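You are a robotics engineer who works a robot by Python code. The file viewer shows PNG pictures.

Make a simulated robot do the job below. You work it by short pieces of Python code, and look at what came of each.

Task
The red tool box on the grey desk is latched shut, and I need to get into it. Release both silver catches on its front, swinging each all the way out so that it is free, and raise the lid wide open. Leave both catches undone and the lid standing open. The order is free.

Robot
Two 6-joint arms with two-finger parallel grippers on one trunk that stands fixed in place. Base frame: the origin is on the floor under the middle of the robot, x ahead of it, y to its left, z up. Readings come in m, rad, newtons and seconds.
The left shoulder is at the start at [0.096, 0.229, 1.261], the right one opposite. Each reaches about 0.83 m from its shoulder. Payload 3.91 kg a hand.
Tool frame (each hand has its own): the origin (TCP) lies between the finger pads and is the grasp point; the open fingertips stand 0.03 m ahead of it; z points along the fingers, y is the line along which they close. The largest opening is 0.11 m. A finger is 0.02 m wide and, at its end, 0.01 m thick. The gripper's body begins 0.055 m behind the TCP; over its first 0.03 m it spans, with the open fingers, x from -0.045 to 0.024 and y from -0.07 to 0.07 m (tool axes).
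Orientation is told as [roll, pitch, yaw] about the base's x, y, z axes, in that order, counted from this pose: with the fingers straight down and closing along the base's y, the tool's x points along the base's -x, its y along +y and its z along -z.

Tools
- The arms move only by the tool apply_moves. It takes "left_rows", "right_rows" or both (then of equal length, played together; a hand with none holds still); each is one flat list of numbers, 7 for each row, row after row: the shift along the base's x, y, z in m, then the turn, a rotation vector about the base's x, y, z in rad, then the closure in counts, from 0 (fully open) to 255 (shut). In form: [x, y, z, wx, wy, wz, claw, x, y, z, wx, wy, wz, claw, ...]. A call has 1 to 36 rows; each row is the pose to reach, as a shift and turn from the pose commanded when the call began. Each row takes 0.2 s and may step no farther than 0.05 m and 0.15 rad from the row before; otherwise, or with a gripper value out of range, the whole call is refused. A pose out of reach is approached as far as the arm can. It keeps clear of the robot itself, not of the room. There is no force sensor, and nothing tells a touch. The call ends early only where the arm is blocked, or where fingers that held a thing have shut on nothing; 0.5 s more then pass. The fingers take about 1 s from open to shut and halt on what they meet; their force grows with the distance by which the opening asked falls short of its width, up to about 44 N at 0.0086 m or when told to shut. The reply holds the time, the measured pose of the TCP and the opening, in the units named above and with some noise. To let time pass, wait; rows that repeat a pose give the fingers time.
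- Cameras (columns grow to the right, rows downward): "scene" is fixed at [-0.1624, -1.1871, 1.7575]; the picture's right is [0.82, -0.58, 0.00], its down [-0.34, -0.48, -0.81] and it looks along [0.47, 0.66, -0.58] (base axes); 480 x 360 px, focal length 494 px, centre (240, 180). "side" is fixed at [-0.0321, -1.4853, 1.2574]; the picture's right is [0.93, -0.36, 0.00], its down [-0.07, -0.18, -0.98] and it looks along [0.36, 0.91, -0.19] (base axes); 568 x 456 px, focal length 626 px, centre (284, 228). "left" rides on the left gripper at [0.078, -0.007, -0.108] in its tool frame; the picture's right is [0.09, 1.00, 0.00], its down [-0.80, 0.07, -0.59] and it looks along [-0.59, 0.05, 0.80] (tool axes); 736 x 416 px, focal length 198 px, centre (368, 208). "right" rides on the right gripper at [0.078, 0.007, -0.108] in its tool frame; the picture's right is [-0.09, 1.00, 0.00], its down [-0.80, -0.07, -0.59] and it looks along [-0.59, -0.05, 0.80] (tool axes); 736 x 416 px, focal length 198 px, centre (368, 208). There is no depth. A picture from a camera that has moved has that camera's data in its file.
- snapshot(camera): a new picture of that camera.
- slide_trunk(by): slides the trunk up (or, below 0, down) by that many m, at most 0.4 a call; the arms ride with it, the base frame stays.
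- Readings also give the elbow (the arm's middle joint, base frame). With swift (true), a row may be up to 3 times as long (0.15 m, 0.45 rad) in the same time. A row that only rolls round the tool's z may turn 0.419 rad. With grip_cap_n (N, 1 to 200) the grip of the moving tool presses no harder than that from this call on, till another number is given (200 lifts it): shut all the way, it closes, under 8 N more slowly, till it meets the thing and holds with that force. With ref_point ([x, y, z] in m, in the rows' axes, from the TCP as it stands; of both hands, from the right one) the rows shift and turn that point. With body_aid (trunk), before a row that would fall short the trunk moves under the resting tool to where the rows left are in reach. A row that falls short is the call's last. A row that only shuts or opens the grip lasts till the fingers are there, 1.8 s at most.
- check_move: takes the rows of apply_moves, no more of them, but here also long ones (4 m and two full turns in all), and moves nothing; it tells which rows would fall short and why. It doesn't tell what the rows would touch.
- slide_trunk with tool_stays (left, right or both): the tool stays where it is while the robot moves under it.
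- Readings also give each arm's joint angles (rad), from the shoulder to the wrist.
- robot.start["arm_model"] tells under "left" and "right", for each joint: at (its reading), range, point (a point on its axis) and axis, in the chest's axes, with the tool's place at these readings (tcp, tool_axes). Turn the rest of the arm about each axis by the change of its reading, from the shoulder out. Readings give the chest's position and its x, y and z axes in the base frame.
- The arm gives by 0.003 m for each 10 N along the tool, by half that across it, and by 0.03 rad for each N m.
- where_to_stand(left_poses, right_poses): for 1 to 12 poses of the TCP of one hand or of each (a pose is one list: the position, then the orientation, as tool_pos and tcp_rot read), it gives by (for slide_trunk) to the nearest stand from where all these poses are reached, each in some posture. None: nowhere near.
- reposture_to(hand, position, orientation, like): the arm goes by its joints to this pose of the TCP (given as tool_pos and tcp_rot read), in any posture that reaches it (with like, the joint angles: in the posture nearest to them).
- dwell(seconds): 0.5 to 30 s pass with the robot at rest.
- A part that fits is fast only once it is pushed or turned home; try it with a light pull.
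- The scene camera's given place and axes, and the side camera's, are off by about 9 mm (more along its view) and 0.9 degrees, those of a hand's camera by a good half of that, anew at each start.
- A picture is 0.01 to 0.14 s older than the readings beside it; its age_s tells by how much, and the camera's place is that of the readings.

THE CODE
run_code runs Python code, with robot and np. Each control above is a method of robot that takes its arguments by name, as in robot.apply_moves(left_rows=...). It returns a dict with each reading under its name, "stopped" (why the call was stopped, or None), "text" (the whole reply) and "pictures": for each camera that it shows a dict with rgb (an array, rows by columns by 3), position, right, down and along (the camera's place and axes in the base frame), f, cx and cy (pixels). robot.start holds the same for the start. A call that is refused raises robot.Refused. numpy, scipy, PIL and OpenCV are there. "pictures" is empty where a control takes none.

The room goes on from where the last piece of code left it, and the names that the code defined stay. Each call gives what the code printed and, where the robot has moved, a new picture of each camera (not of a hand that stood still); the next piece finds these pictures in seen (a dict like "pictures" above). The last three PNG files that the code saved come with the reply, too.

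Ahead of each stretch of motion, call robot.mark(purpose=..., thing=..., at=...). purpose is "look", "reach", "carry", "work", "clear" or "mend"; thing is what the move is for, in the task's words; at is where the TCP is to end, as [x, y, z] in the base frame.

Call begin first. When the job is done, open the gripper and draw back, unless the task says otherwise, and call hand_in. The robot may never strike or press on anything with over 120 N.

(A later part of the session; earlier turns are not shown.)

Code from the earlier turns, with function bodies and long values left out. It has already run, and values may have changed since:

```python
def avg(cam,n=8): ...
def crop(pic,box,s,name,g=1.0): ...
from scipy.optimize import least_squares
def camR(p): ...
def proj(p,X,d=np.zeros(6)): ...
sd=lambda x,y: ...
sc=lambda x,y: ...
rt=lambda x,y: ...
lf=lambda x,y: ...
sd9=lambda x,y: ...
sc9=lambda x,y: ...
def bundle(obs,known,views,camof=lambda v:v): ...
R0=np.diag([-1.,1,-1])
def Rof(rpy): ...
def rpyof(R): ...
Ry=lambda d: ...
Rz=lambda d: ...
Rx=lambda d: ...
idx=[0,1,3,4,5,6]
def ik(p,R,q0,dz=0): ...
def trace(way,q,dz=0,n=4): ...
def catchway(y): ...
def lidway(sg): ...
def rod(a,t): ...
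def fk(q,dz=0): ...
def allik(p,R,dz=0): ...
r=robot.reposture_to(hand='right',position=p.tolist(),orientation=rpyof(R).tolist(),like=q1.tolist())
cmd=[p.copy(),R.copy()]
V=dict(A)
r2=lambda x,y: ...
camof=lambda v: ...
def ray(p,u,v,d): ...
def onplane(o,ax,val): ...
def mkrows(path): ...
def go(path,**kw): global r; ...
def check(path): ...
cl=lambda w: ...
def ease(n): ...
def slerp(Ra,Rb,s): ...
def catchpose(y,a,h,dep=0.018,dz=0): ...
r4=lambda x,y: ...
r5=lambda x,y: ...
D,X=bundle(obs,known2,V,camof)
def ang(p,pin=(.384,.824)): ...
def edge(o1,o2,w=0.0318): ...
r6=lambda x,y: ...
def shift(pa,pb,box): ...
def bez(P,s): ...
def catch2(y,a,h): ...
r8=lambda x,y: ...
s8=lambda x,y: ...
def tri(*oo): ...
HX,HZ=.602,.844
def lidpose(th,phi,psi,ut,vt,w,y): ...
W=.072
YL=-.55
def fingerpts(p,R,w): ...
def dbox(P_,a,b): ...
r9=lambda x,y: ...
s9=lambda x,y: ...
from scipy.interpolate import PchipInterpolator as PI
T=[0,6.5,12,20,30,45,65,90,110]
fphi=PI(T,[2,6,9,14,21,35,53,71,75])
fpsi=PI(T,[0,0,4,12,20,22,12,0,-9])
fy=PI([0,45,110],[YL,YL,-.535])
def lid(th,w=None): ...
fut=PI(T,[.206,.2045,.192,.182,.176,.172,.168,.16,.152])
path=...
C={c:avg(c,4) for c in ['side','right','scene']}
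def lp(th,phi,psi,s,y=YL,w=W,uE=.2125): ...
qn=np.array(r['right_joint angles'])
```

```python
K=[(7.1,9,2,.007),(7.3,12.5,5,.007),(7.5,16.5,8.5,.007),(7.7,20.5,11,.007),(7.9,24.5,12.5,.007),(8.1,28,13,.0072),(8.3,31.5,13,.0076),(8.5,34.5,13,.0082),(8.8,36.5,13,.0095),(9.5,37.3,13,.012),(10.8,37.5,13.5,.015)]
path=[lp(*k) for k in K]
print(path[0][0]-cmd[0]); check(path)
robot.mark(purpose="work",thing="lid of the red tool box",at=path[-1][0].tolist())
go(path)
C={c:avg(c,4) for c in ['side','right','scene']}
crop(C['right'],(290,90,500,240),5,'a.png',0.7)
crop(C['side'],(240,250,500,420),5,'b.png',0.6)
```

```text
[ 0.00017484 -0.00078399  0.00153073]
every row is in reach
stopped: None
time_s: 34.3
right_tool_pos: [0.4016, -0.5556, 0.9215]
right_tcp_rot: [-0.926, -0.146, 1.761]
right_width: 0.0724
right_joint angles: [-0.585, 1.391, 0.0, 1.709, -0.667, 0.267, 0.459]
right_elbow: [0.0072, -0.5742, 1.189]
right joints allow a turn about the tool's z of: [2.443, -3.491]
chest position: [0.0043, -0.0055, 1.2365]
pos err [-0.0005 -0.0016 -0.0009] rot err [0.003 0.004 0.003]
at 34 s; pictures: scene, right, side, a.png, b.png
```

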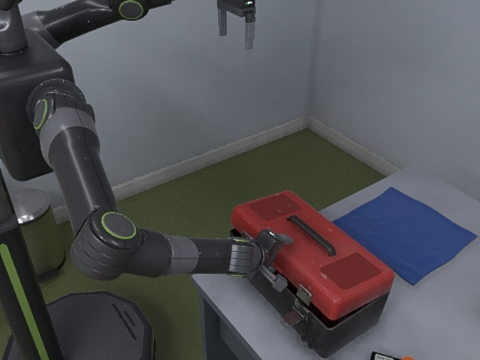

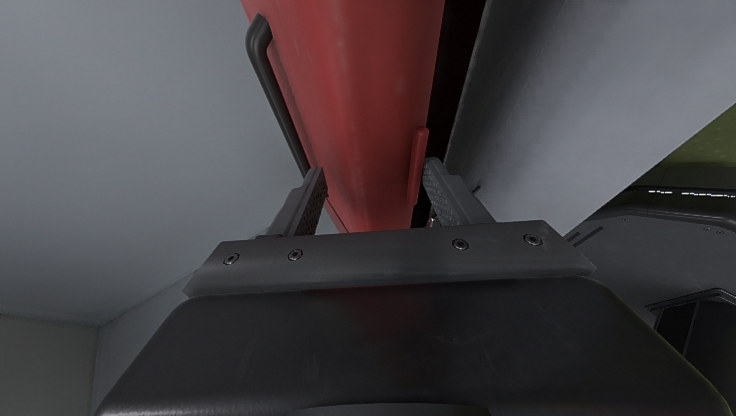

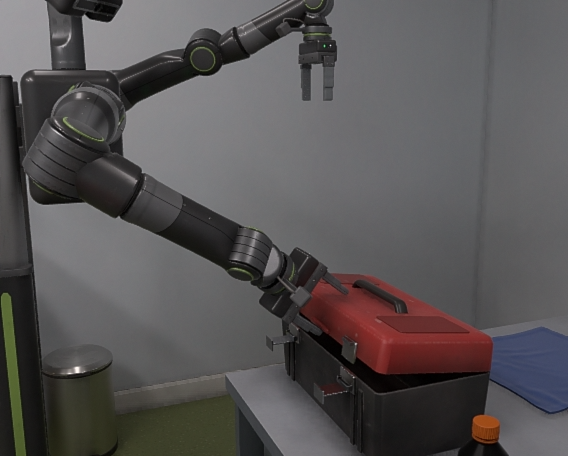

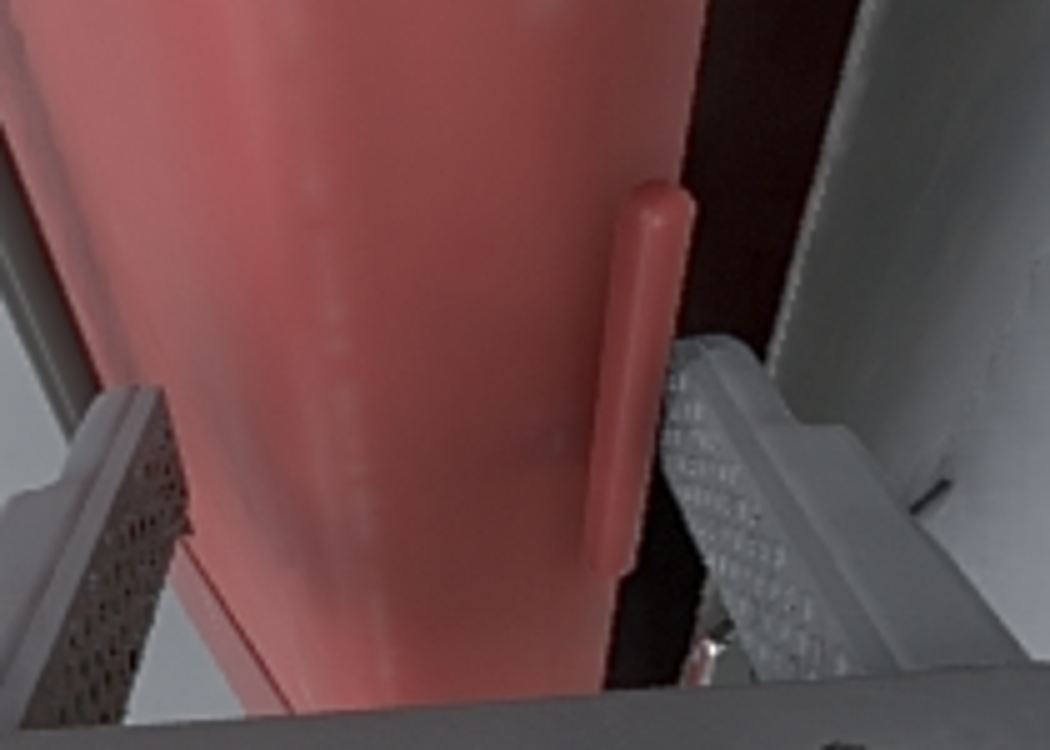

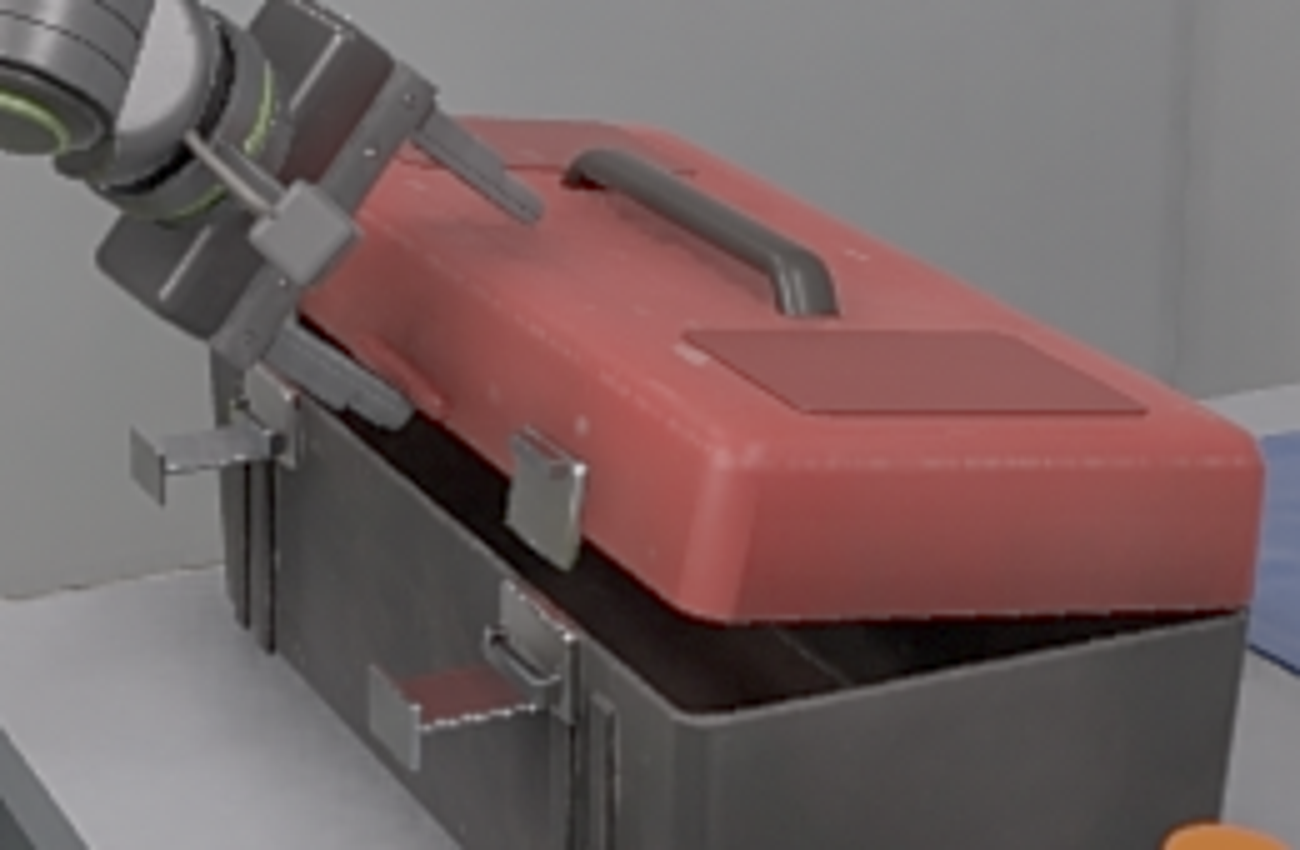

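```python
V['right11']=C['right']; V['side11']=C['side']; V['scene11']=C['scene']
r10=lambda x,y:('right10',290+x/5,90+y/5); r11=lambda x,y:('right11',290+x/5,90+y/5)
for a,b in [('side9','side10'),('side9','side11')]:
    print(shift(V[a],V[b],(306,382,345,408)),shift(V[a],V[b],(470,385,495,415)))
print('lip9',edge(r9(532,588),r9(527,172),.068),'lip10',edge(r10(620,601),r10(641,172),.068),'lip11',edge(r11(608,578),r11(652,205),.068))
tp=np.array(r['right_tool_pos']); Rt=Rof(r['right_tcp_rot']); print(tp+Rt@[.01,.036,.03],tp+Rt@[-.01,.036,.03])
crop(C['side'],(295,305,345,350),20,'a.png',0.5)
crop(C['right'],(395,120,455,215),11,'b.png',0.5)
crop(V['right10'],(395,120,455,215),11,'c.png',0.5)
```

```text
(array([ 0.33, -0.01]), 0.909) (array([ 0.4, -0.1]), 0.998)
(array([ 3.2 , -0.77]), 0.769) (array([ 2.6 , -0.66]), 0.997)
lip9 [ 0.3906 -0.551   0.8508] lip10 [ 0.3938 -0.5508  0.8732] lip11 [ 0.3999 -0.5499  0.8838]
[ 0.40448037 -0.5581867   0.87374005] [ 0.40073942 -0.53875633  0.87664969]
at 34 s; pictures: a.png, b.png, c.png
```

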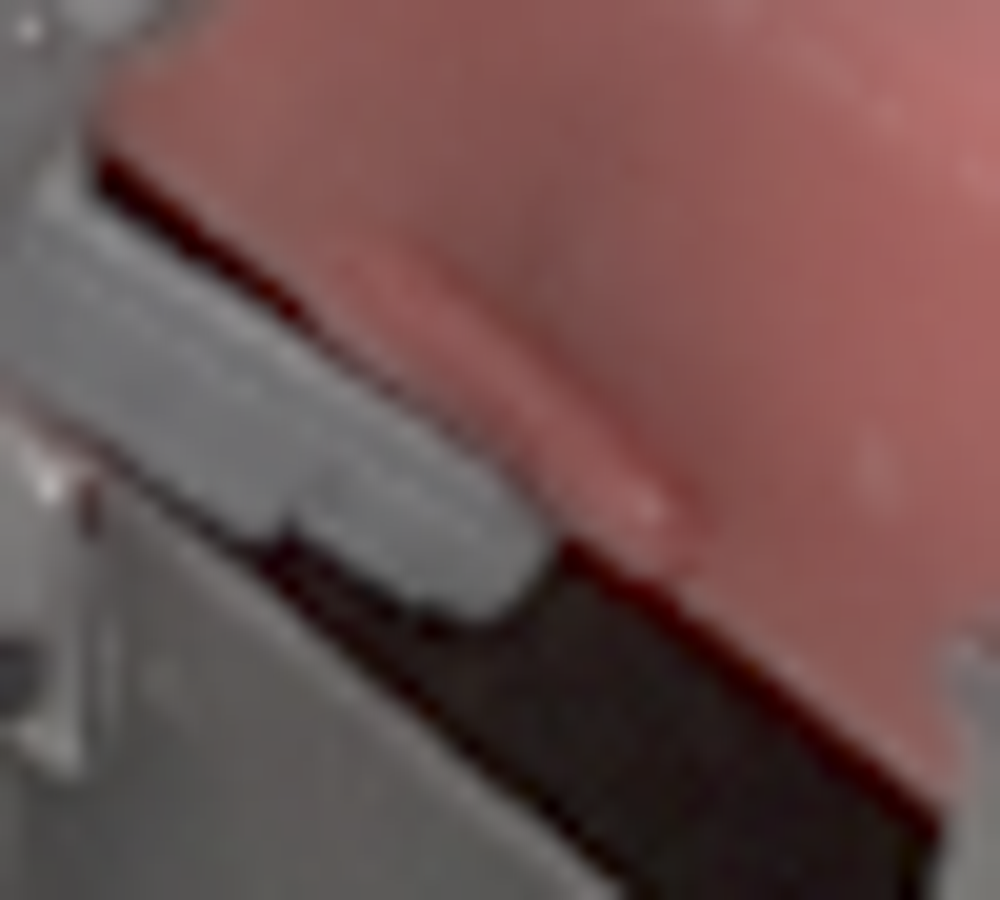

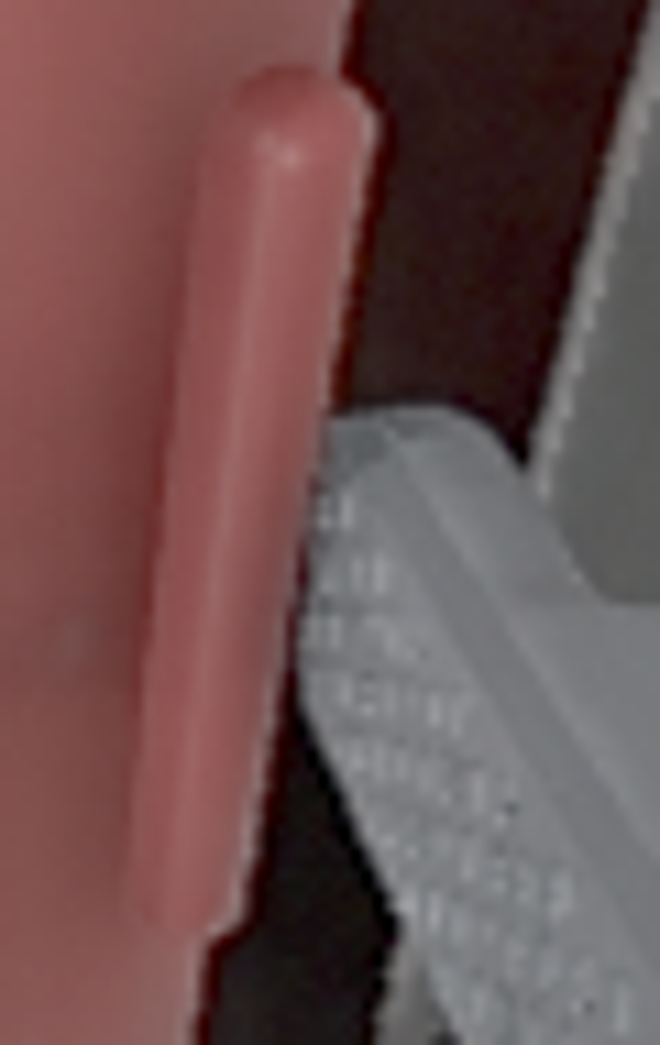

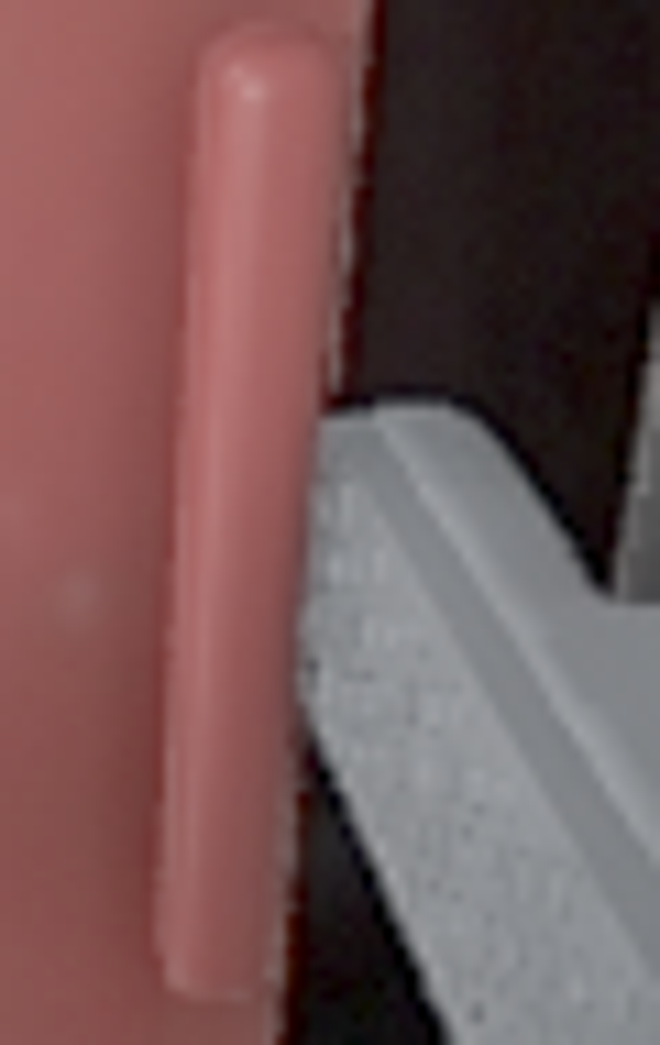

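```python
from scipy.ndimage import map_coordinates, gaussian_filter
def samp(v,P_,sig=.7):
    uv=proj(V[v],P_,D[camof(v)]); im=V[v]['rgb']
    return np.stack([map_coordinates(gaussian_filter(im[...,k],sig),[uv[:,1]-.5,uv[:,0]-.5],order=1,mode='nearest') for k in range(3)],-1)
gx,gy=np.meshgrid(np.arange(.415,.58,.002),np.arange(-.738,-.64,.002)); top=np.c_[gx.ravel(),gy.ravel(),np.full(gx.size,.899)]
def fitlid(vs,z0):
    ref={v:samp(camof(v)+'9',top) for v in vs}
    def f(z):
        Hh=np.array([HX,0,HZ]); P_=(top-Hh)@Ry(z[0]).T+Hh+np.array([z[1],z[3],z[2]])/1000
        out=[]
        for v in vs:
            a=samp(v,P_); b=ref[v]; out.append(((a-a.mean(0))/a.std()-(b-b.mean(0))/b.std()).ravel())
        return np.concatenate(out)
    return least_squares(f,z0,diff_step=1e-2).x
z=fitlid(['side11','scene11'],[10,5,.5,.5]); print(z)
z2=fitlid(['side10','scene10'],[6.3,1,.5,.5]); print(z2)
print(shift(V['scene9'],V['scene11'],(345,318,385,350)),shift(V['scene9'],V['scene10'],(345,318,385,350)))
for c in ('side','scene'):
    p=np.array([.58,-.75,.77]); print(c,[(proj(V[c],p+d,D[c])-proj(V[c],p,D[c])).round(3) for d in np.eye(3)*.001])
qn=np.array(r['right_joint angles']); Hh=np.array([.607,0,.844])
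for dz in (0,.06):
    q=qn
    for d in range(0,76,5):
        q,e=ik(Hh+Ry(d)@(cmd[0]-Hh),Ry(d)@cmd[1],q,dz); print(dz,10+d,37.5+d,q[idx].round(2),round(e,4))
```

```text
[ 8.46182394  5.63124343 -0.33970608  0.76369375]
[ 5.6983983   0.79871773 -0.13586811 -0.06531786]
(array([ 0.78, -0.48]), 0.996) (array([0.17, 0.11]), 0.997)
side [array([ 0.522, -0.123]), array([-0.416, -0.289]), array([ 0.03 , -0.589])]
scene [array([ 0.277, -0.192]), array([-0.313, -0.268]), array([ 0.069, -0.263])]
0 10 37.5 [-0.57  1.38  1.69 -0.7   0.28  0.48] 0.0
0 15 42.5 [-0.57  1.48  1.71 -0.85  0.31  0.75] 0.0
0 20 47.5 [-0.54  1.56  1.72 -0.98  0.38  0.97] 0.0
0 25 52.5 [-0.46  1.59  1.7  -1.12  0.51  1.17] 0.0
0 30 57.5 [-0.32  1.56  1.67 -1.26  0.72  1.33] 0.0
0 35 62.5 [-0.14  1.49  1.62 -1.38  0.97  1.43] 0.0
0 40 67.5 [ 0.04  1.39  1.56 -1.5   1.23  1.49] 0.0
0 45 72.5 [ 0.23  1.3   1.48 -1.61  1.47  1.51] 0.0
0 50 77.5 [ 0.4   1.2   1.37 -1.73  1.68  1.51] 0.0
0 55 82.5 [ 0.56  1.11  1.25 -1.86  1.86  1.48] 0.0
0 60 87.5 [ 0.71  1.03  1.1  -2.02  1.99  1.42] 0.0
0 65 92.5 [ 0.81  0.98  0.96 -2.14  2.01  1.36] 0.0138
0 70 97.5 [ 1.16  0.87  0.39 -2.54  2.01  1.09] 0.0126
0 75 102.5 [ 1.33  0.83  0.12 -2.71  1.92  1.03] 0.0049
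0 80 107.5 [ 1.34  0.8   0.12 -2.76  1.92  1.07] 0.0264
0 85 112.5 [ 1.35  0.78  0.12 -2.8   1.92  1.1 ] 0.0483
0.06 10 37.5 [-0.43  1.13  1.56 -1.04  0.42  0.59] 0.0
0.06 15 42.5 [-0.42  1.2   1.6  -1.22  0.46  0.87] 0.0
0.06 20 47.5 [-0.38  1.26  1.62 -1.35  0.55  1.07] 0.0
0.06 25 52.5 [-0.31  1.3   1.62 -1.43  0.67  1.22] 0.0
0.06 30 57.5 [-0.22  1.31  1.6  -1.49  0.83  1.32] 0.0
0.06 35 62.5 [-0.1   1.29  1.57 -1.56  1.02  1.39] 0.0
0.06 40 67.5 [ 0.04  1.24  1.51 -1.63  1.22  1.43] 0.0
0.06 45 72.5 [ 0.19  1.18  1.43 -1.71  1.42  1.45] 0.0
0.06 50 77.5 [ 0.33  1.12  1.34 -1.81  1.6   1.45] 0.0
0.06 55 82.5 [ 0.48  1.05  1.22 -1.92  1.76  1.42] 0.0
0.06 60 87.5 [ 0.63  0.98  1.07 -2.06  1.88  1.37] 0.0
0.06 65 92.5 [ 0.78  0.91  0.88 -2.22  1.96  1.29] 0.0
0.06 70 97.5 [ 0.96  0.85  0.6  -2.42  1.97  1.18] 0.0
0.06 75 102.5 [ 1.23  0.8   0.12 -2.67  1.82  1.03] 0.0073
0.06 80 107.5 [ 1.24  0.77  0.12 -2.72  1.82  1.07] 0.0287
0.06 85 112.5 [ 1.25  0.75  0.12 -2.76  1.82  1.1 ] 0.0506
at 34 s; pictures: none, as the robot has not moved
```

```python
Hh=np.array([.606,0,.8435]); pA,RA=cmd[0].copy(),cmd[1].copy()
path=[(pA,RA,255)]+[(Hh+Ry(d)@(pA-Hh),Ry(d)@RA,255) for d in (1.5,4.5,8.5,13,17.5,22,26.5,31,35.5,39.5,43,45.5,47)]
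t=robot.check_move(right_rows=mkrows(path))['text']; print(t); assert 'every row' in t
robot.mark(purpose="work",thing="lid of the red tool box",at=path[-1][0].tolist())
go(path,grip_cap_n=10)
C={c:avg(c,4) for c in ['side','right','scene']}
crop(C['right'],(290,90,500,240),5,'a.png',0.7)
crop(C['side'],(250,170,530,430),4,'b.png',0.6)
```

```text
every row is in reach
stopped: None
time_s: 38.5
right_tool_pos: [0.5238, -0.5551, 1.0522]
right_tcp_rot: [-0.097, -0.228, 1.589]
right_width: 0.0637
right_joint angles: [0.611, 1.094, 0.0, 1.223, -1.908, 1.922, 1.484]
right_elbow: [0.2424, -0.5315, 1.1327]
right joints allow a turn about the tool's z of: [1.396, -4.363]
chest position: [0.0048, -0.0034, 1.2377]
pos err [-0.0009 -0.0011  0.0057] rot err [-0.007  0.002 -0.004]
at 38 s; pictures: scene, right, side, a.png, b.png
```

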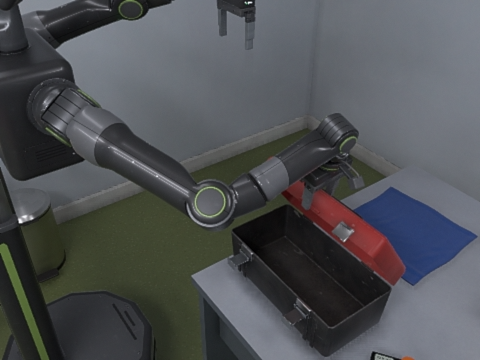

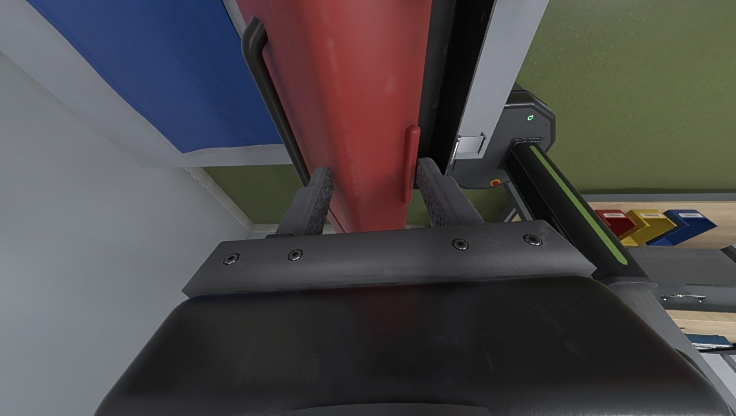

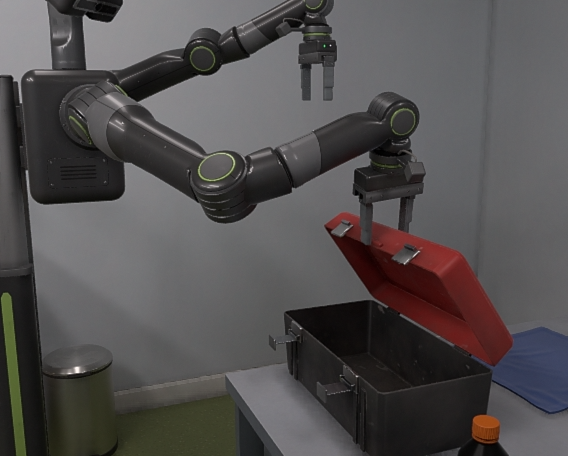

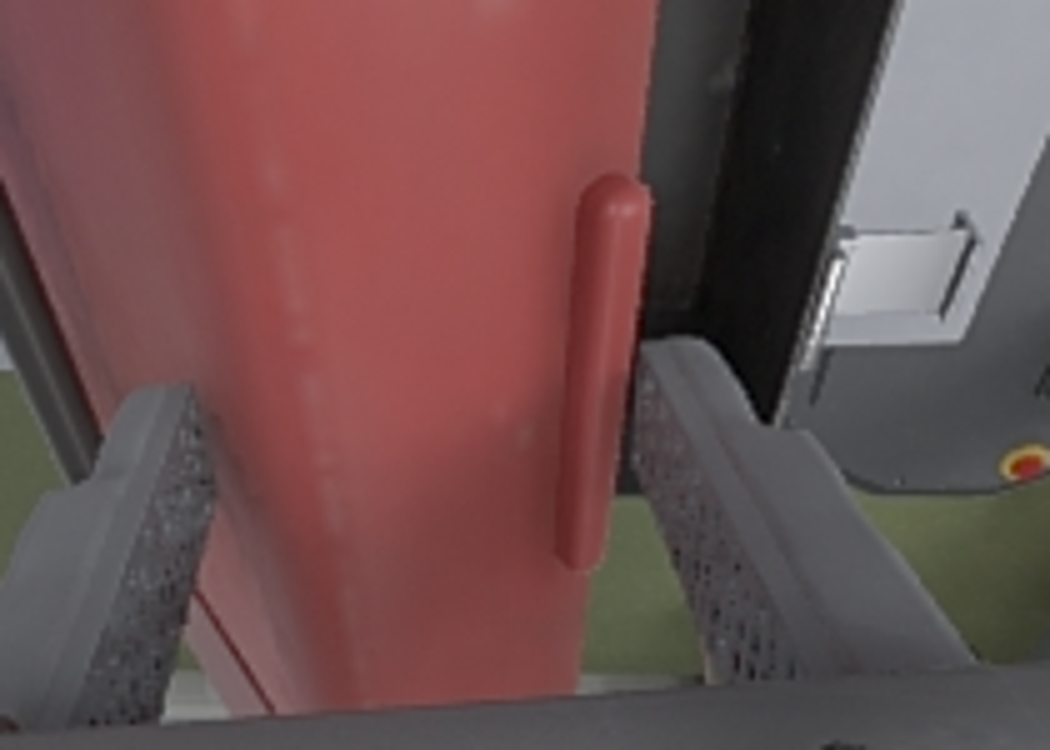

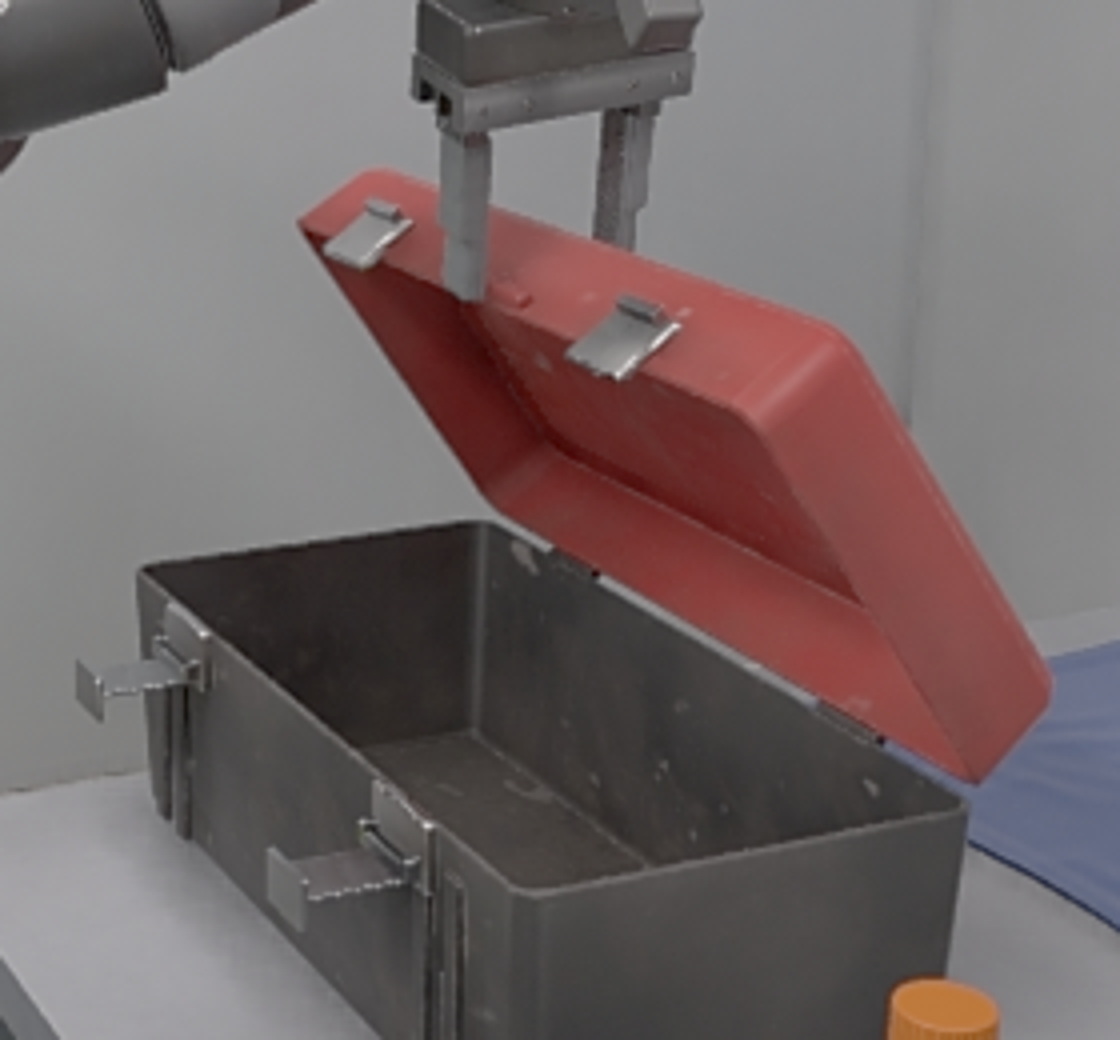

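```python
V['right12']=C['right']; V['side12']=C['side']; V['scene12']=C['scene']
go([(cmd[0],cmd[1],cl(.070))])
C={c:avg(c,4) for c in ['side','right','scene']}
crop(C['right'],(290,90,500,240),5,'a.png',0.7)
crop(C['side'],(320,200,440,290),9,'b.png',0.6)
crop(C['side'],(250,170,530,430),4,'c.png',0.6)
```

```text
stopped: None
time_s: 39.2
right_tool_pos: [0.5248, -0.5532, 1.0476]
right_tcp_rot: [-0.099, -0.237, 1.592]
right_width: 0.0695
right_joint angles: [0.602, 1.093, 0.0, 1.229, -1.899, 1.911, 1.489]
right_elbow: [0.2381, -0.5331, 1.1264]
right joints allow a turn about the tool's z of: [1.396, -4.363]
chest position: [0.0064, -0.0043, 1.2378]
pos err [0.0001 0.0008 0.0011] rot err [ 0.002 -0.    -0.002]
at 39 s; pictures: scene, right, side, a.png, b.png, c.png
```

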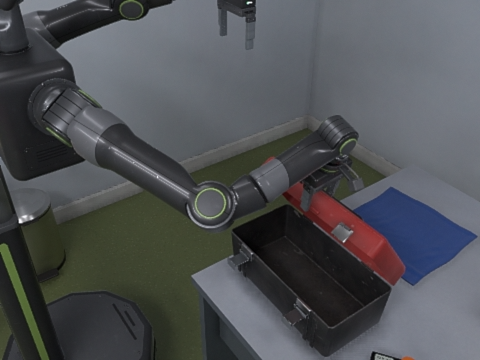

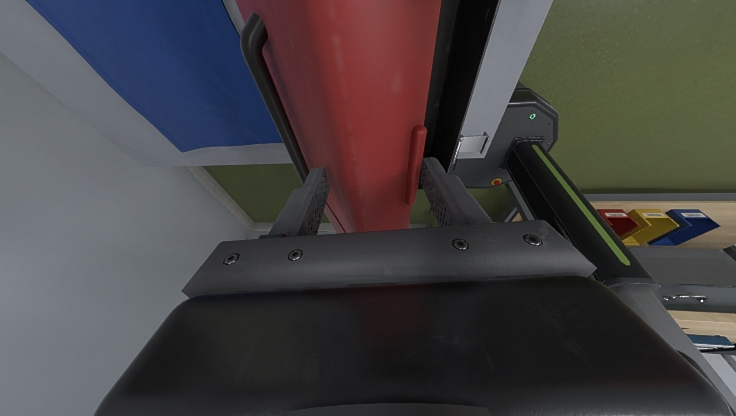

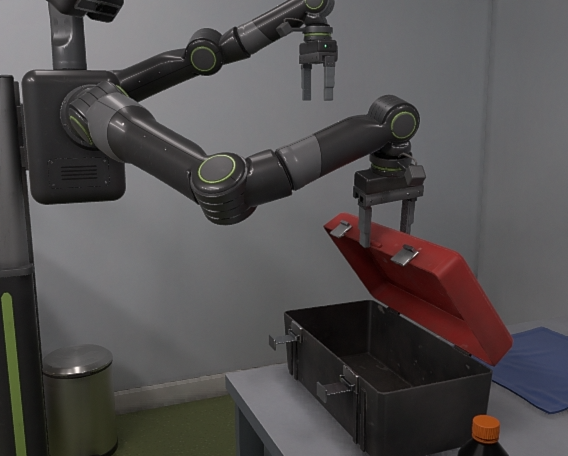

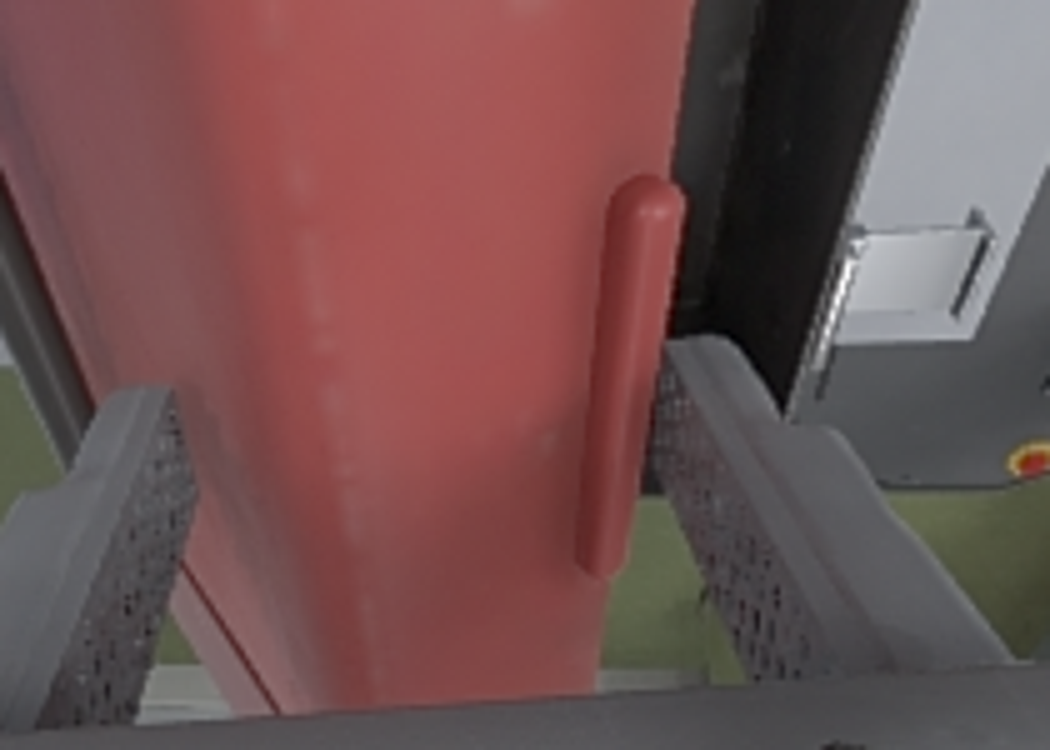

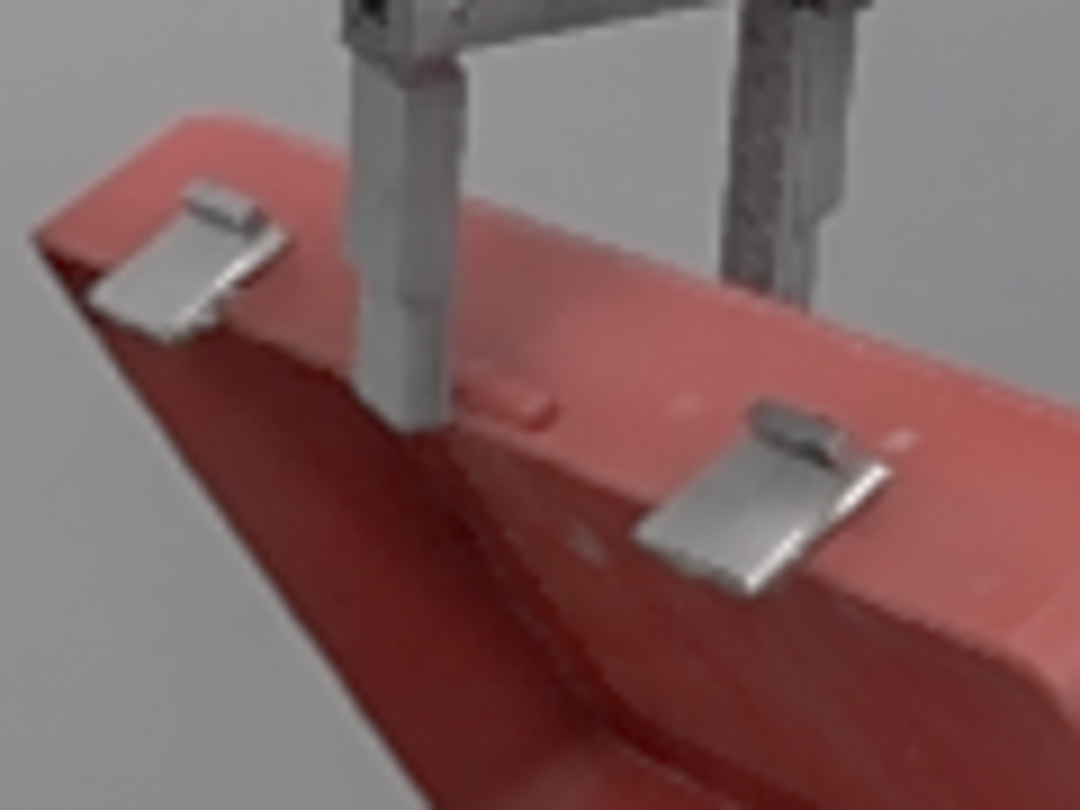

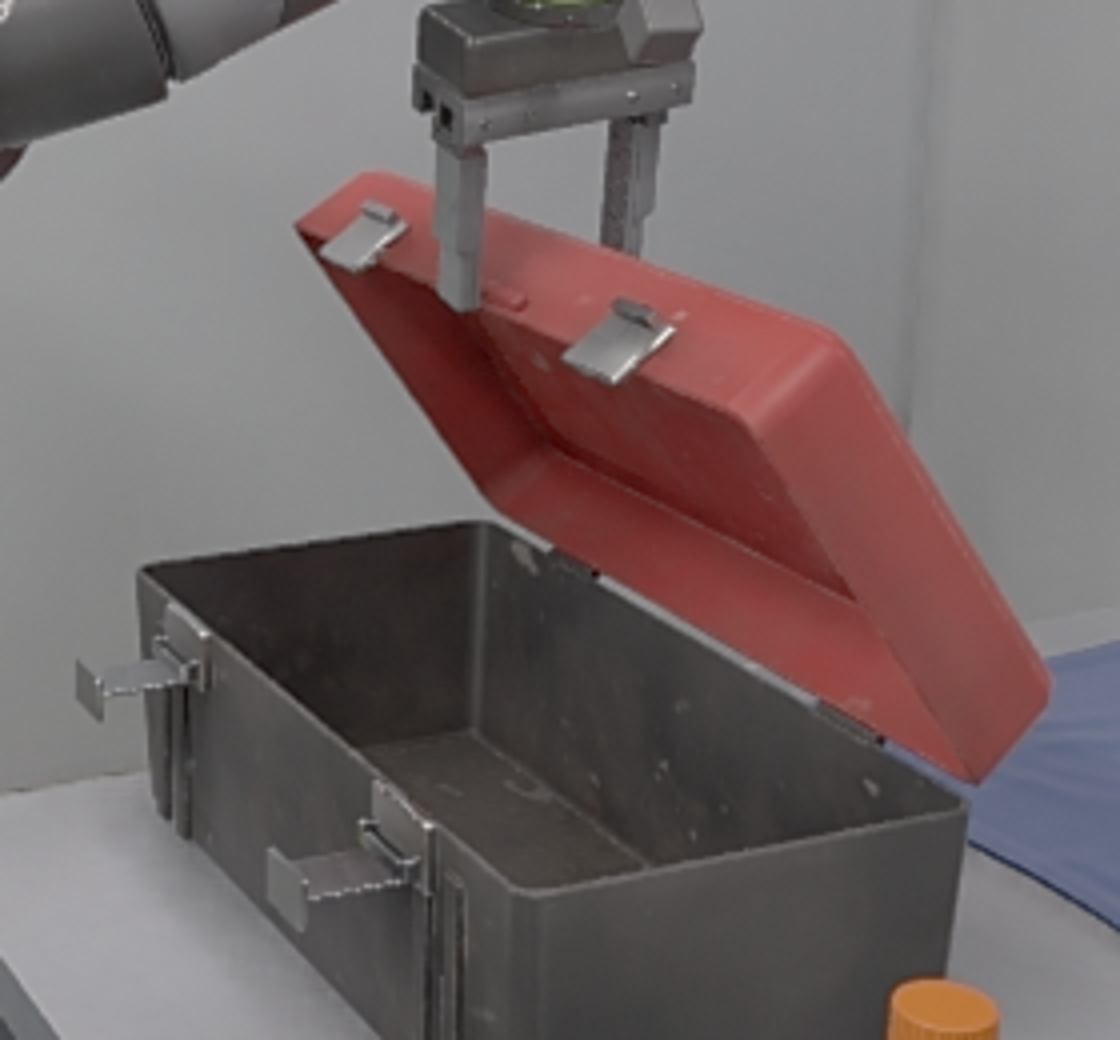

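```python
V['right13']=C['right']; V['side13']=C['side']; V['scene13']=C['scene']
s13=lambda x,y:('side13',250+x/4,170+y/4); s13b=lambda x,y:('side13',320+x/9,200+y/9); r13=lambda x,y:('right13',290+x/5,90+y/5)
print(shift(V['side11'],V['side13'],(472,385,497,412)),shift(V['scene11'],V['scene13'],(345,318,385,350)))
a=onplane(s13(775,462),1,-.7525); b=onplane(s13(950,755),1,-.7525); th=np.degrees(np.arctan2(a[2]-b[2],b[0]-a[0])); print(a,b,th)
print('body',onplane(s13(560,898),1,-.7525),onplane(s13(950,812),1,-.7525))
for k0,o in [(np.array([.3904,-.6799,.8655]),s13b(880,470)),(np.array([.3912,-.456,.8659]),s13b(283,238))]:
    k1=onplane(o,1,k0[1]+.001)
    for t_ in (th-1,th,th+1):
        Rm=Ry(t_)[np.ix_([0,2],[0,2])]; h=np.linalg.solve(np.eye(2)-Rm,k1[[0,2]]-Rm@(k0[[0,2]]+[.0105,0])); print(k1,round(t_,1),h.round(4))
print('lip',edge(r13(600,578),r13(650,200),.068),onplane(s13b(533,408),1,-.5843))
tp=np.array(r['right_tool_pos']); Rt=Rof(r['right_tcp_rot']); print(tp+Rt@[.01,.0348,.03],tp+Rt@[.01,-.0348,.03])
print('hinge barrel end',tri(s13(881,740),('scene13',377.5,276.5)))
crop(C['scene'],(220,140,420,360),5,'a.png',0.6)
```

```text
(array([ 2.38, -0.02]), 0.993) (array([-0.05, -0.3 ]), 0.997)
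[ 0.504  -0.7525  0.9947] [ 0.5898 -0.7525  0.8674] 56.02009179800926
body [ 0.4179 -0.7525  0.8415] [ 0.5912 -0.7525  0.8438]
[ 0.5074 -0.6789  1.0279] 55.0 [0.6101 0.8445]
[ 0.5074 -0.6789  1.0279] 56.0 [0.6068 0.8466]
[ 0.5074 -0.6789  1.0279] 57.0 [0.6036 0.8487]
[ 0.5096 -0.455   1.0286] 55.0 [0.6119 0.8437]
[ 0.5096 -0.455   1.0286] 56.0 [0.6086 0.8458]
[ 0.5096 -0.455   1.0286] 57.0 [0.6054 0.8479]
lip [ 0.4978 -0.5496  1.0225] [ 0.4943 -0.5843  1.0205]
[ 0.49318303 -0.55577468  1.01289008] [ 0.56246091 -0.55592102  1.01957694]
hinge barrel end (array([ 0.5944, -0.7084,  0.8566]), [1.1, 0.7])
at 39 s; pictures: a.png
```

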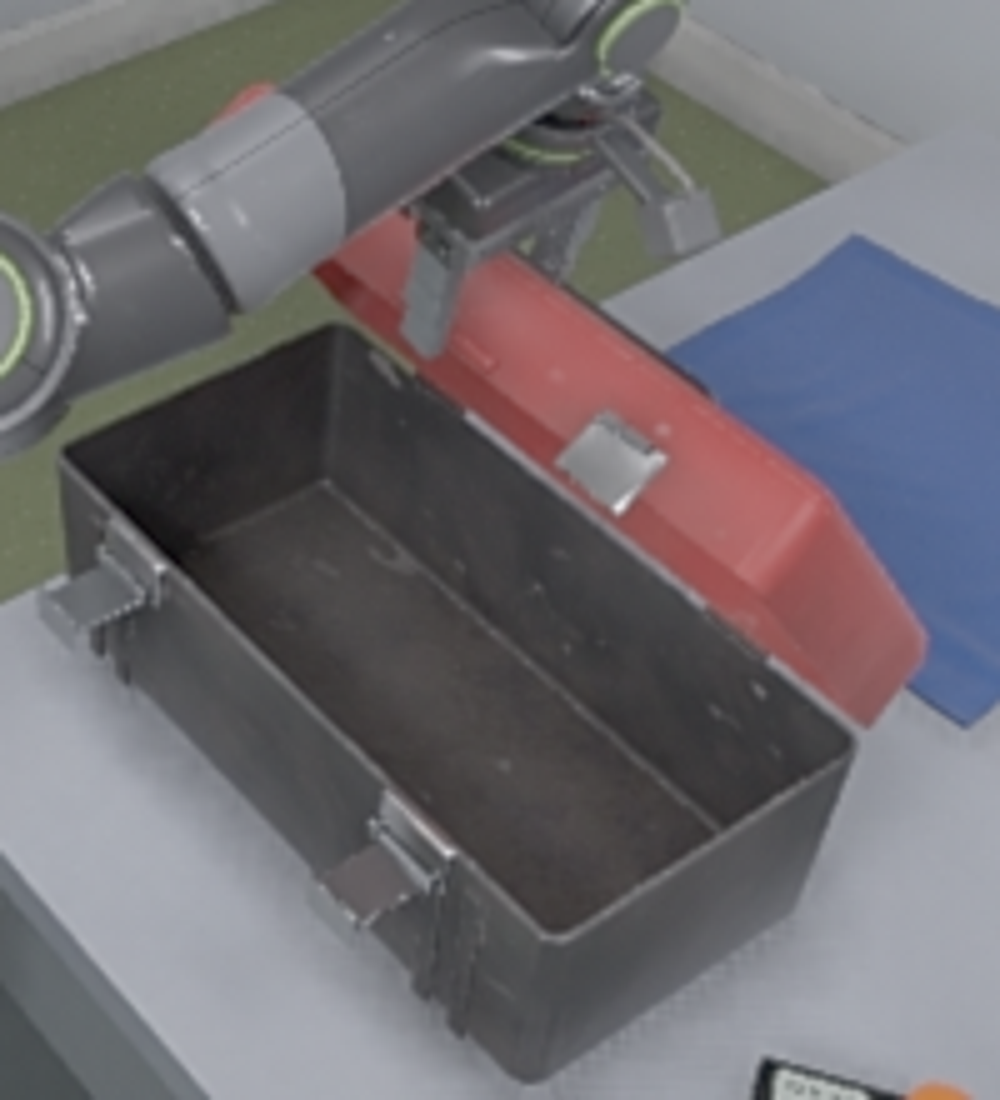

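```python
HX,HZ=.610,.845
def lq(th,phi,psi,s,y=-.5467,w=.070): return lp(th,phi,psi,s,y,w,uE=.2105)
f=lambda z:(lq(z[0],84.5,13.5,z[1],z[2])[0]-cmd[0])*1000
z=least_squares(f,[56,.007,-.55],x_scale=[1,.001,.001]).x; print(z)
y0=z[2]; t0,s0=z[0],z[1]
K=[(t0+.5,84.5,13.5,s0+.0015),(t0+1.5,84.5,13.5,s0+.004),(t0+3,84.5,13.5,s0+.007),(t0+5,84.5,13.5,s0+.010)]
path=[lq(*k,y=y0) for k in K]
t=robot.check_move(right_rows=mkrows(path))['text']; print(t); assert 'every row' in t
robot.mark(purpose="work",thing="lid of the red tool box",at=path[-1][0].tolist())
go(path)
C={c:avg(c,4) for c in ['side','right','scene']}
print(shift(V['side13'],C['side'],(400,385,480,410)))
crop(C['right'],(290,90,500,240),5,'a.png',0.7)
crop(C['side'],(320,200,440,290),9,'b.png',0.6)
```

```text
[55.9373895   0.00767163 -0.54824061]
every row is in reach
stopped: None
time_s: 40.6
right_tool_pos: [0.5418, -0.552, 1.0464]
right_tcp_rot: [-0.101, -0.239, 1.592]
right_width: 0.0695
right_joint angles: [0.66, 1.047, 0.0, 1.164, -1.965, 1.923, 1.456]
right_elbow: [0.2566, -0.5226, 1.1283]
right joints allow a turn about the tool's z of: [1.571, -4.363]
chest position: [0.0065, -0.0041, 1.2378]
pos err [ 0.0005 -0.0004  0.0003] rot err [ 0.005 -0.002 -0.002]
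(array([ 0.03, -0.05]), 0.992)
at 41 s; pictures: scene, right, side, a.png, b.png
```

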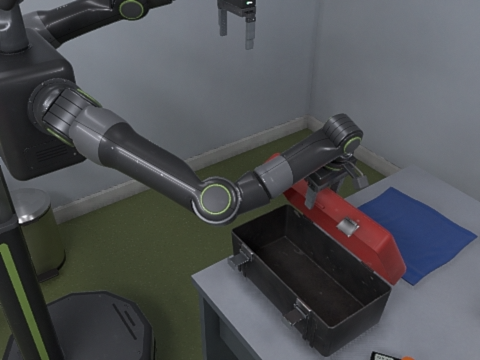

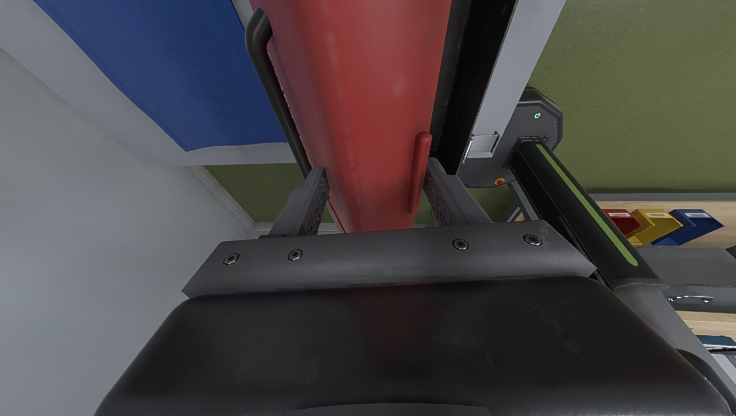

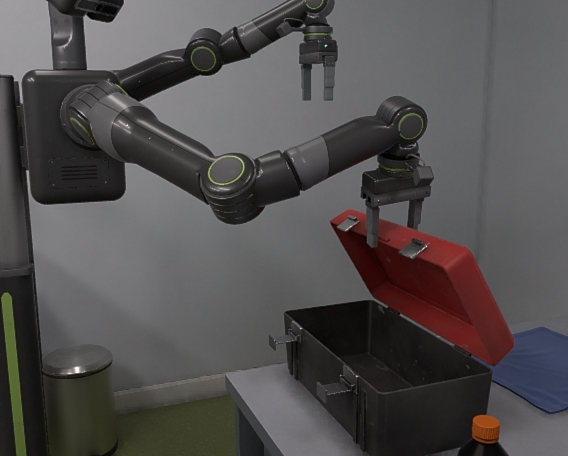

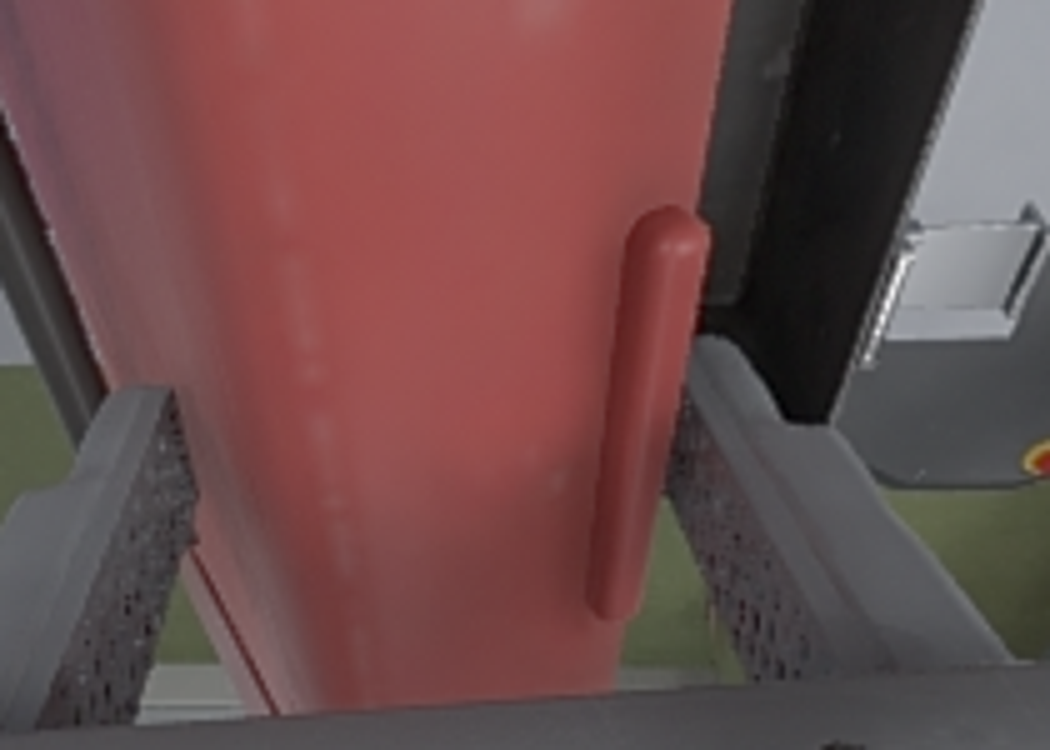

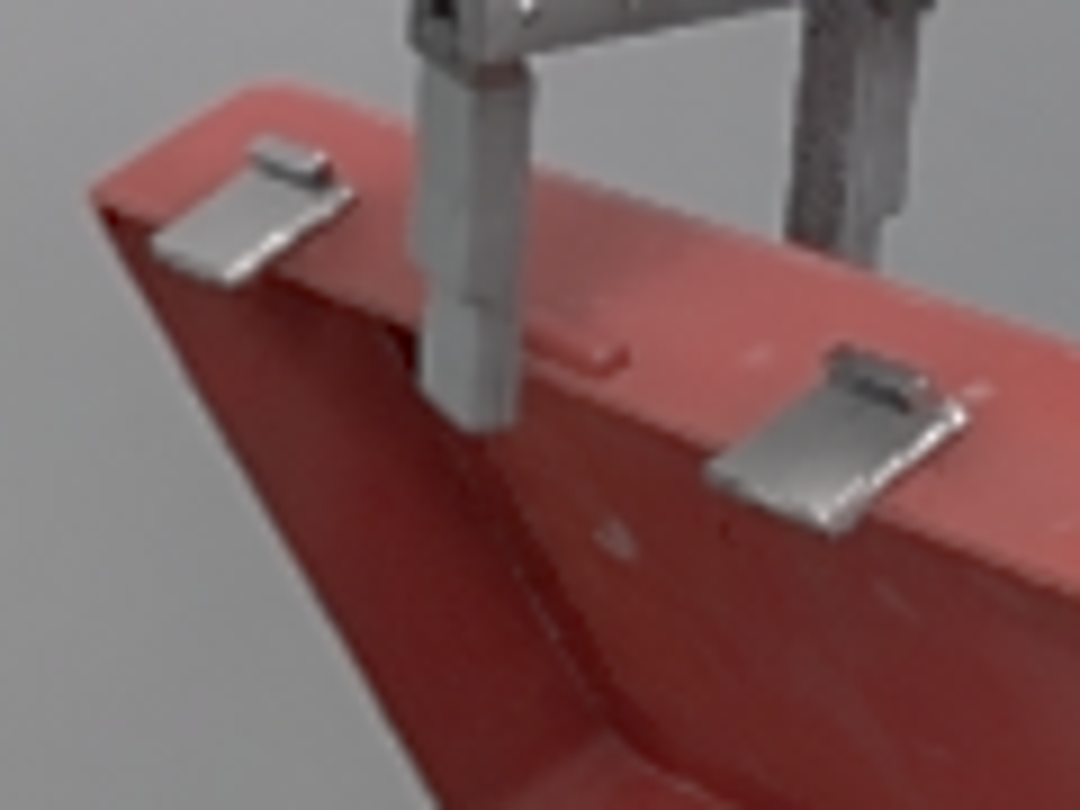

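```python
V['side14']=C['side']; V['scene14']=C['scene']
lidpts=np.array([[u,v] for u in (.199,.203) for v in np.linspace(0,.05,12)]+[[u,.055] for u in np.linspace(.1,.196,40)]+[[.2105,.002],[.2105,.01]])
def bounds(p,R,w):
    ok=[]; body=9
    for t in np.arange(50,140,.25):
        L=np.c_[-lidpts[:,0],np.zeros(len(lidpts)),lidpts[:,1]]@Ry(t).T+[HX,(p+.02*R[:,2])[1],HZ]; T_=(L-p)@R
        m=T_[:,2]<.028
        if m.any() and (np.abs(T_[m,1])<w/2+.0005).all(): ok.append(t); body=min(body,T_[:,2].min()+.055); far=.028-T_[m][np.argmin(T_[m,1]),2]
    return (min(ok),max(ok),round(body,3),round(far,3)) if ok else None
K=[(63,84.3,13,.020),(66.5,84,12,.024),(70.5,83.3,10,.029),(74.5,82.5,8,.034),(78.5,81.5,6,.039),(82.5,80.3,3.5,.044),(86,79,1.5,.048),(89.5,78,-.5,.052),(92.5,77,-2,.056),(95,76,-3,.060),(97,75.5,-4,.063),(98.5,75,-4.5,.065),(99.3,75,-4.7,.066)]
q=np.array(r['right_joint angles'])
for i,k in enumerate(K):
    p,R,_=lq(*k,y=y0+.0008*i); q,e=ik(p,R,q); print(k,p.round(3),q[idx].round(2),round(e,4),bounds(p,R,.07),bounds(p,R,.11))
check([lq(*k,y=y0+.0008*i) for i,k in enumerate(K)])
```

```text
(63, 84.3, 13, 0.02) [ 0.548 -0.551  1.047] [ 0.7   1.02  1.1  -2.03  1.93  1.41] 0.0 (62.5, 64.5, 0.056, 0.002) (50.0, 71.0, 0.055, 0.002)
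(66.5, 84, 12, 0.024) [ 0.56  -0.549  1.049] [ 0.74  0.99  1.07 -2.08  1.93  1.4 ] 0.0 (66.0, 68.5, 0.055, 0.002) (60.0, 75.0, 0.055, 0.002)
(70.5, 83.3, 10, 0.029) [ 0.574 -0.547  1.05 ] [ 0.78  0.96  1.04 -2.16  1.92  1.38] 0.0 (70.0, 73.25, 0.054, 0.001) (64.25, 79.75, 0.052, 0.002)
(74.5, 82.5, 8, 0.034) [ 0.589 -0.545  1.05 ] [ 0.82  0.93  1.01 -2.23  1.9   1.36] 0.0 (74.25, 78.0, 0.05, 0.002) (68.5, 84.25, 0.05, 0.016)
(78.5, 81.5, 6, 0.039) [ 0.604 -0.544  1.048] [ 0.85  0.9   0.98 -2.31  1.87  1.34] 0.0 (78.25, 82.75, 0.047, 0.02) (72.75, 88.75, 0.047, 0.013)
(82.5, 80.3, 3.5, 0.044) [ 0.619 -0.543  1.046] [ 0.89  0.87  0.94 -2.38  1.83  1.33] 0.0 (82.5, 87.25, 0.042, 0.019) (77.0, 93.5, 0.041, 0.009)
(86, 79, 1.5, 0.048) [ 0.633 -0.543  1.044] [ 0.91  0.84  0.91 -2.44  1.79  1.31] 0.0 (86.5, 91.5, 0.038, 0.016) (80.5, 98.0, 0.036, 0.004)
(89.5, 78, -0.5, 0.052) [ 0.647 -0.543  1.041] [ 0.94  0.81  0.86 -2.51  1.74  1.3 ] 0.0 (90.25, 95.75, 0.034, 0.014) (84.25, 114.0, 0.03, 0.008)
(92.5, 77, -2, 0.056) [ 0.659 -0.543  1.038] [ 0.96  0.79  0.82 -2.55  1.7   1.29] 0.0 (93.5, 99.75, 0.031, 0.01) (87.5, 120.5, 0.026, 0.002)
(95, 76, -3, 0.06) [ 0.669 -0.543  1.035] [ 0.99  0.77  0.78 -2.59  1.65  1.28] 0.0 (96.0, 103.25, 0.027, 0.008) (90.0, 123.0, 0.021, 0.001)
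(97, 75.5, -4, 0.063) [ 0.678 -0.543  1.031] [ 1.01  0.76  0.73 -2.62  1.61  1.27] 0.0 (98.25, 106.25, 0.025, 0.005) (92.25, 124.75, 0.018, 0.0)
(98.5, 75, -4.5, 0.065) [ 0.684 -0.542  1.029] [ 1.02  0.74  0.7  -2.64  1.58  1.26] 0.0 (100.0, 119.0, 0.024, 0.003) (93.75, 126.0, 0.015, 0.0)
(99.3, 75, -4.7, 0.066) [ 0.687 -0.542  1.028] [ 1.03  0.74  0.67 -2.65  1.57  1.26] 0.0 (100.75, 120.25, 0.023, 0.001) (94.5, 126.75, 0.014, 0.0)
every row is in reach
at 41 s; pictures: scene, side
```

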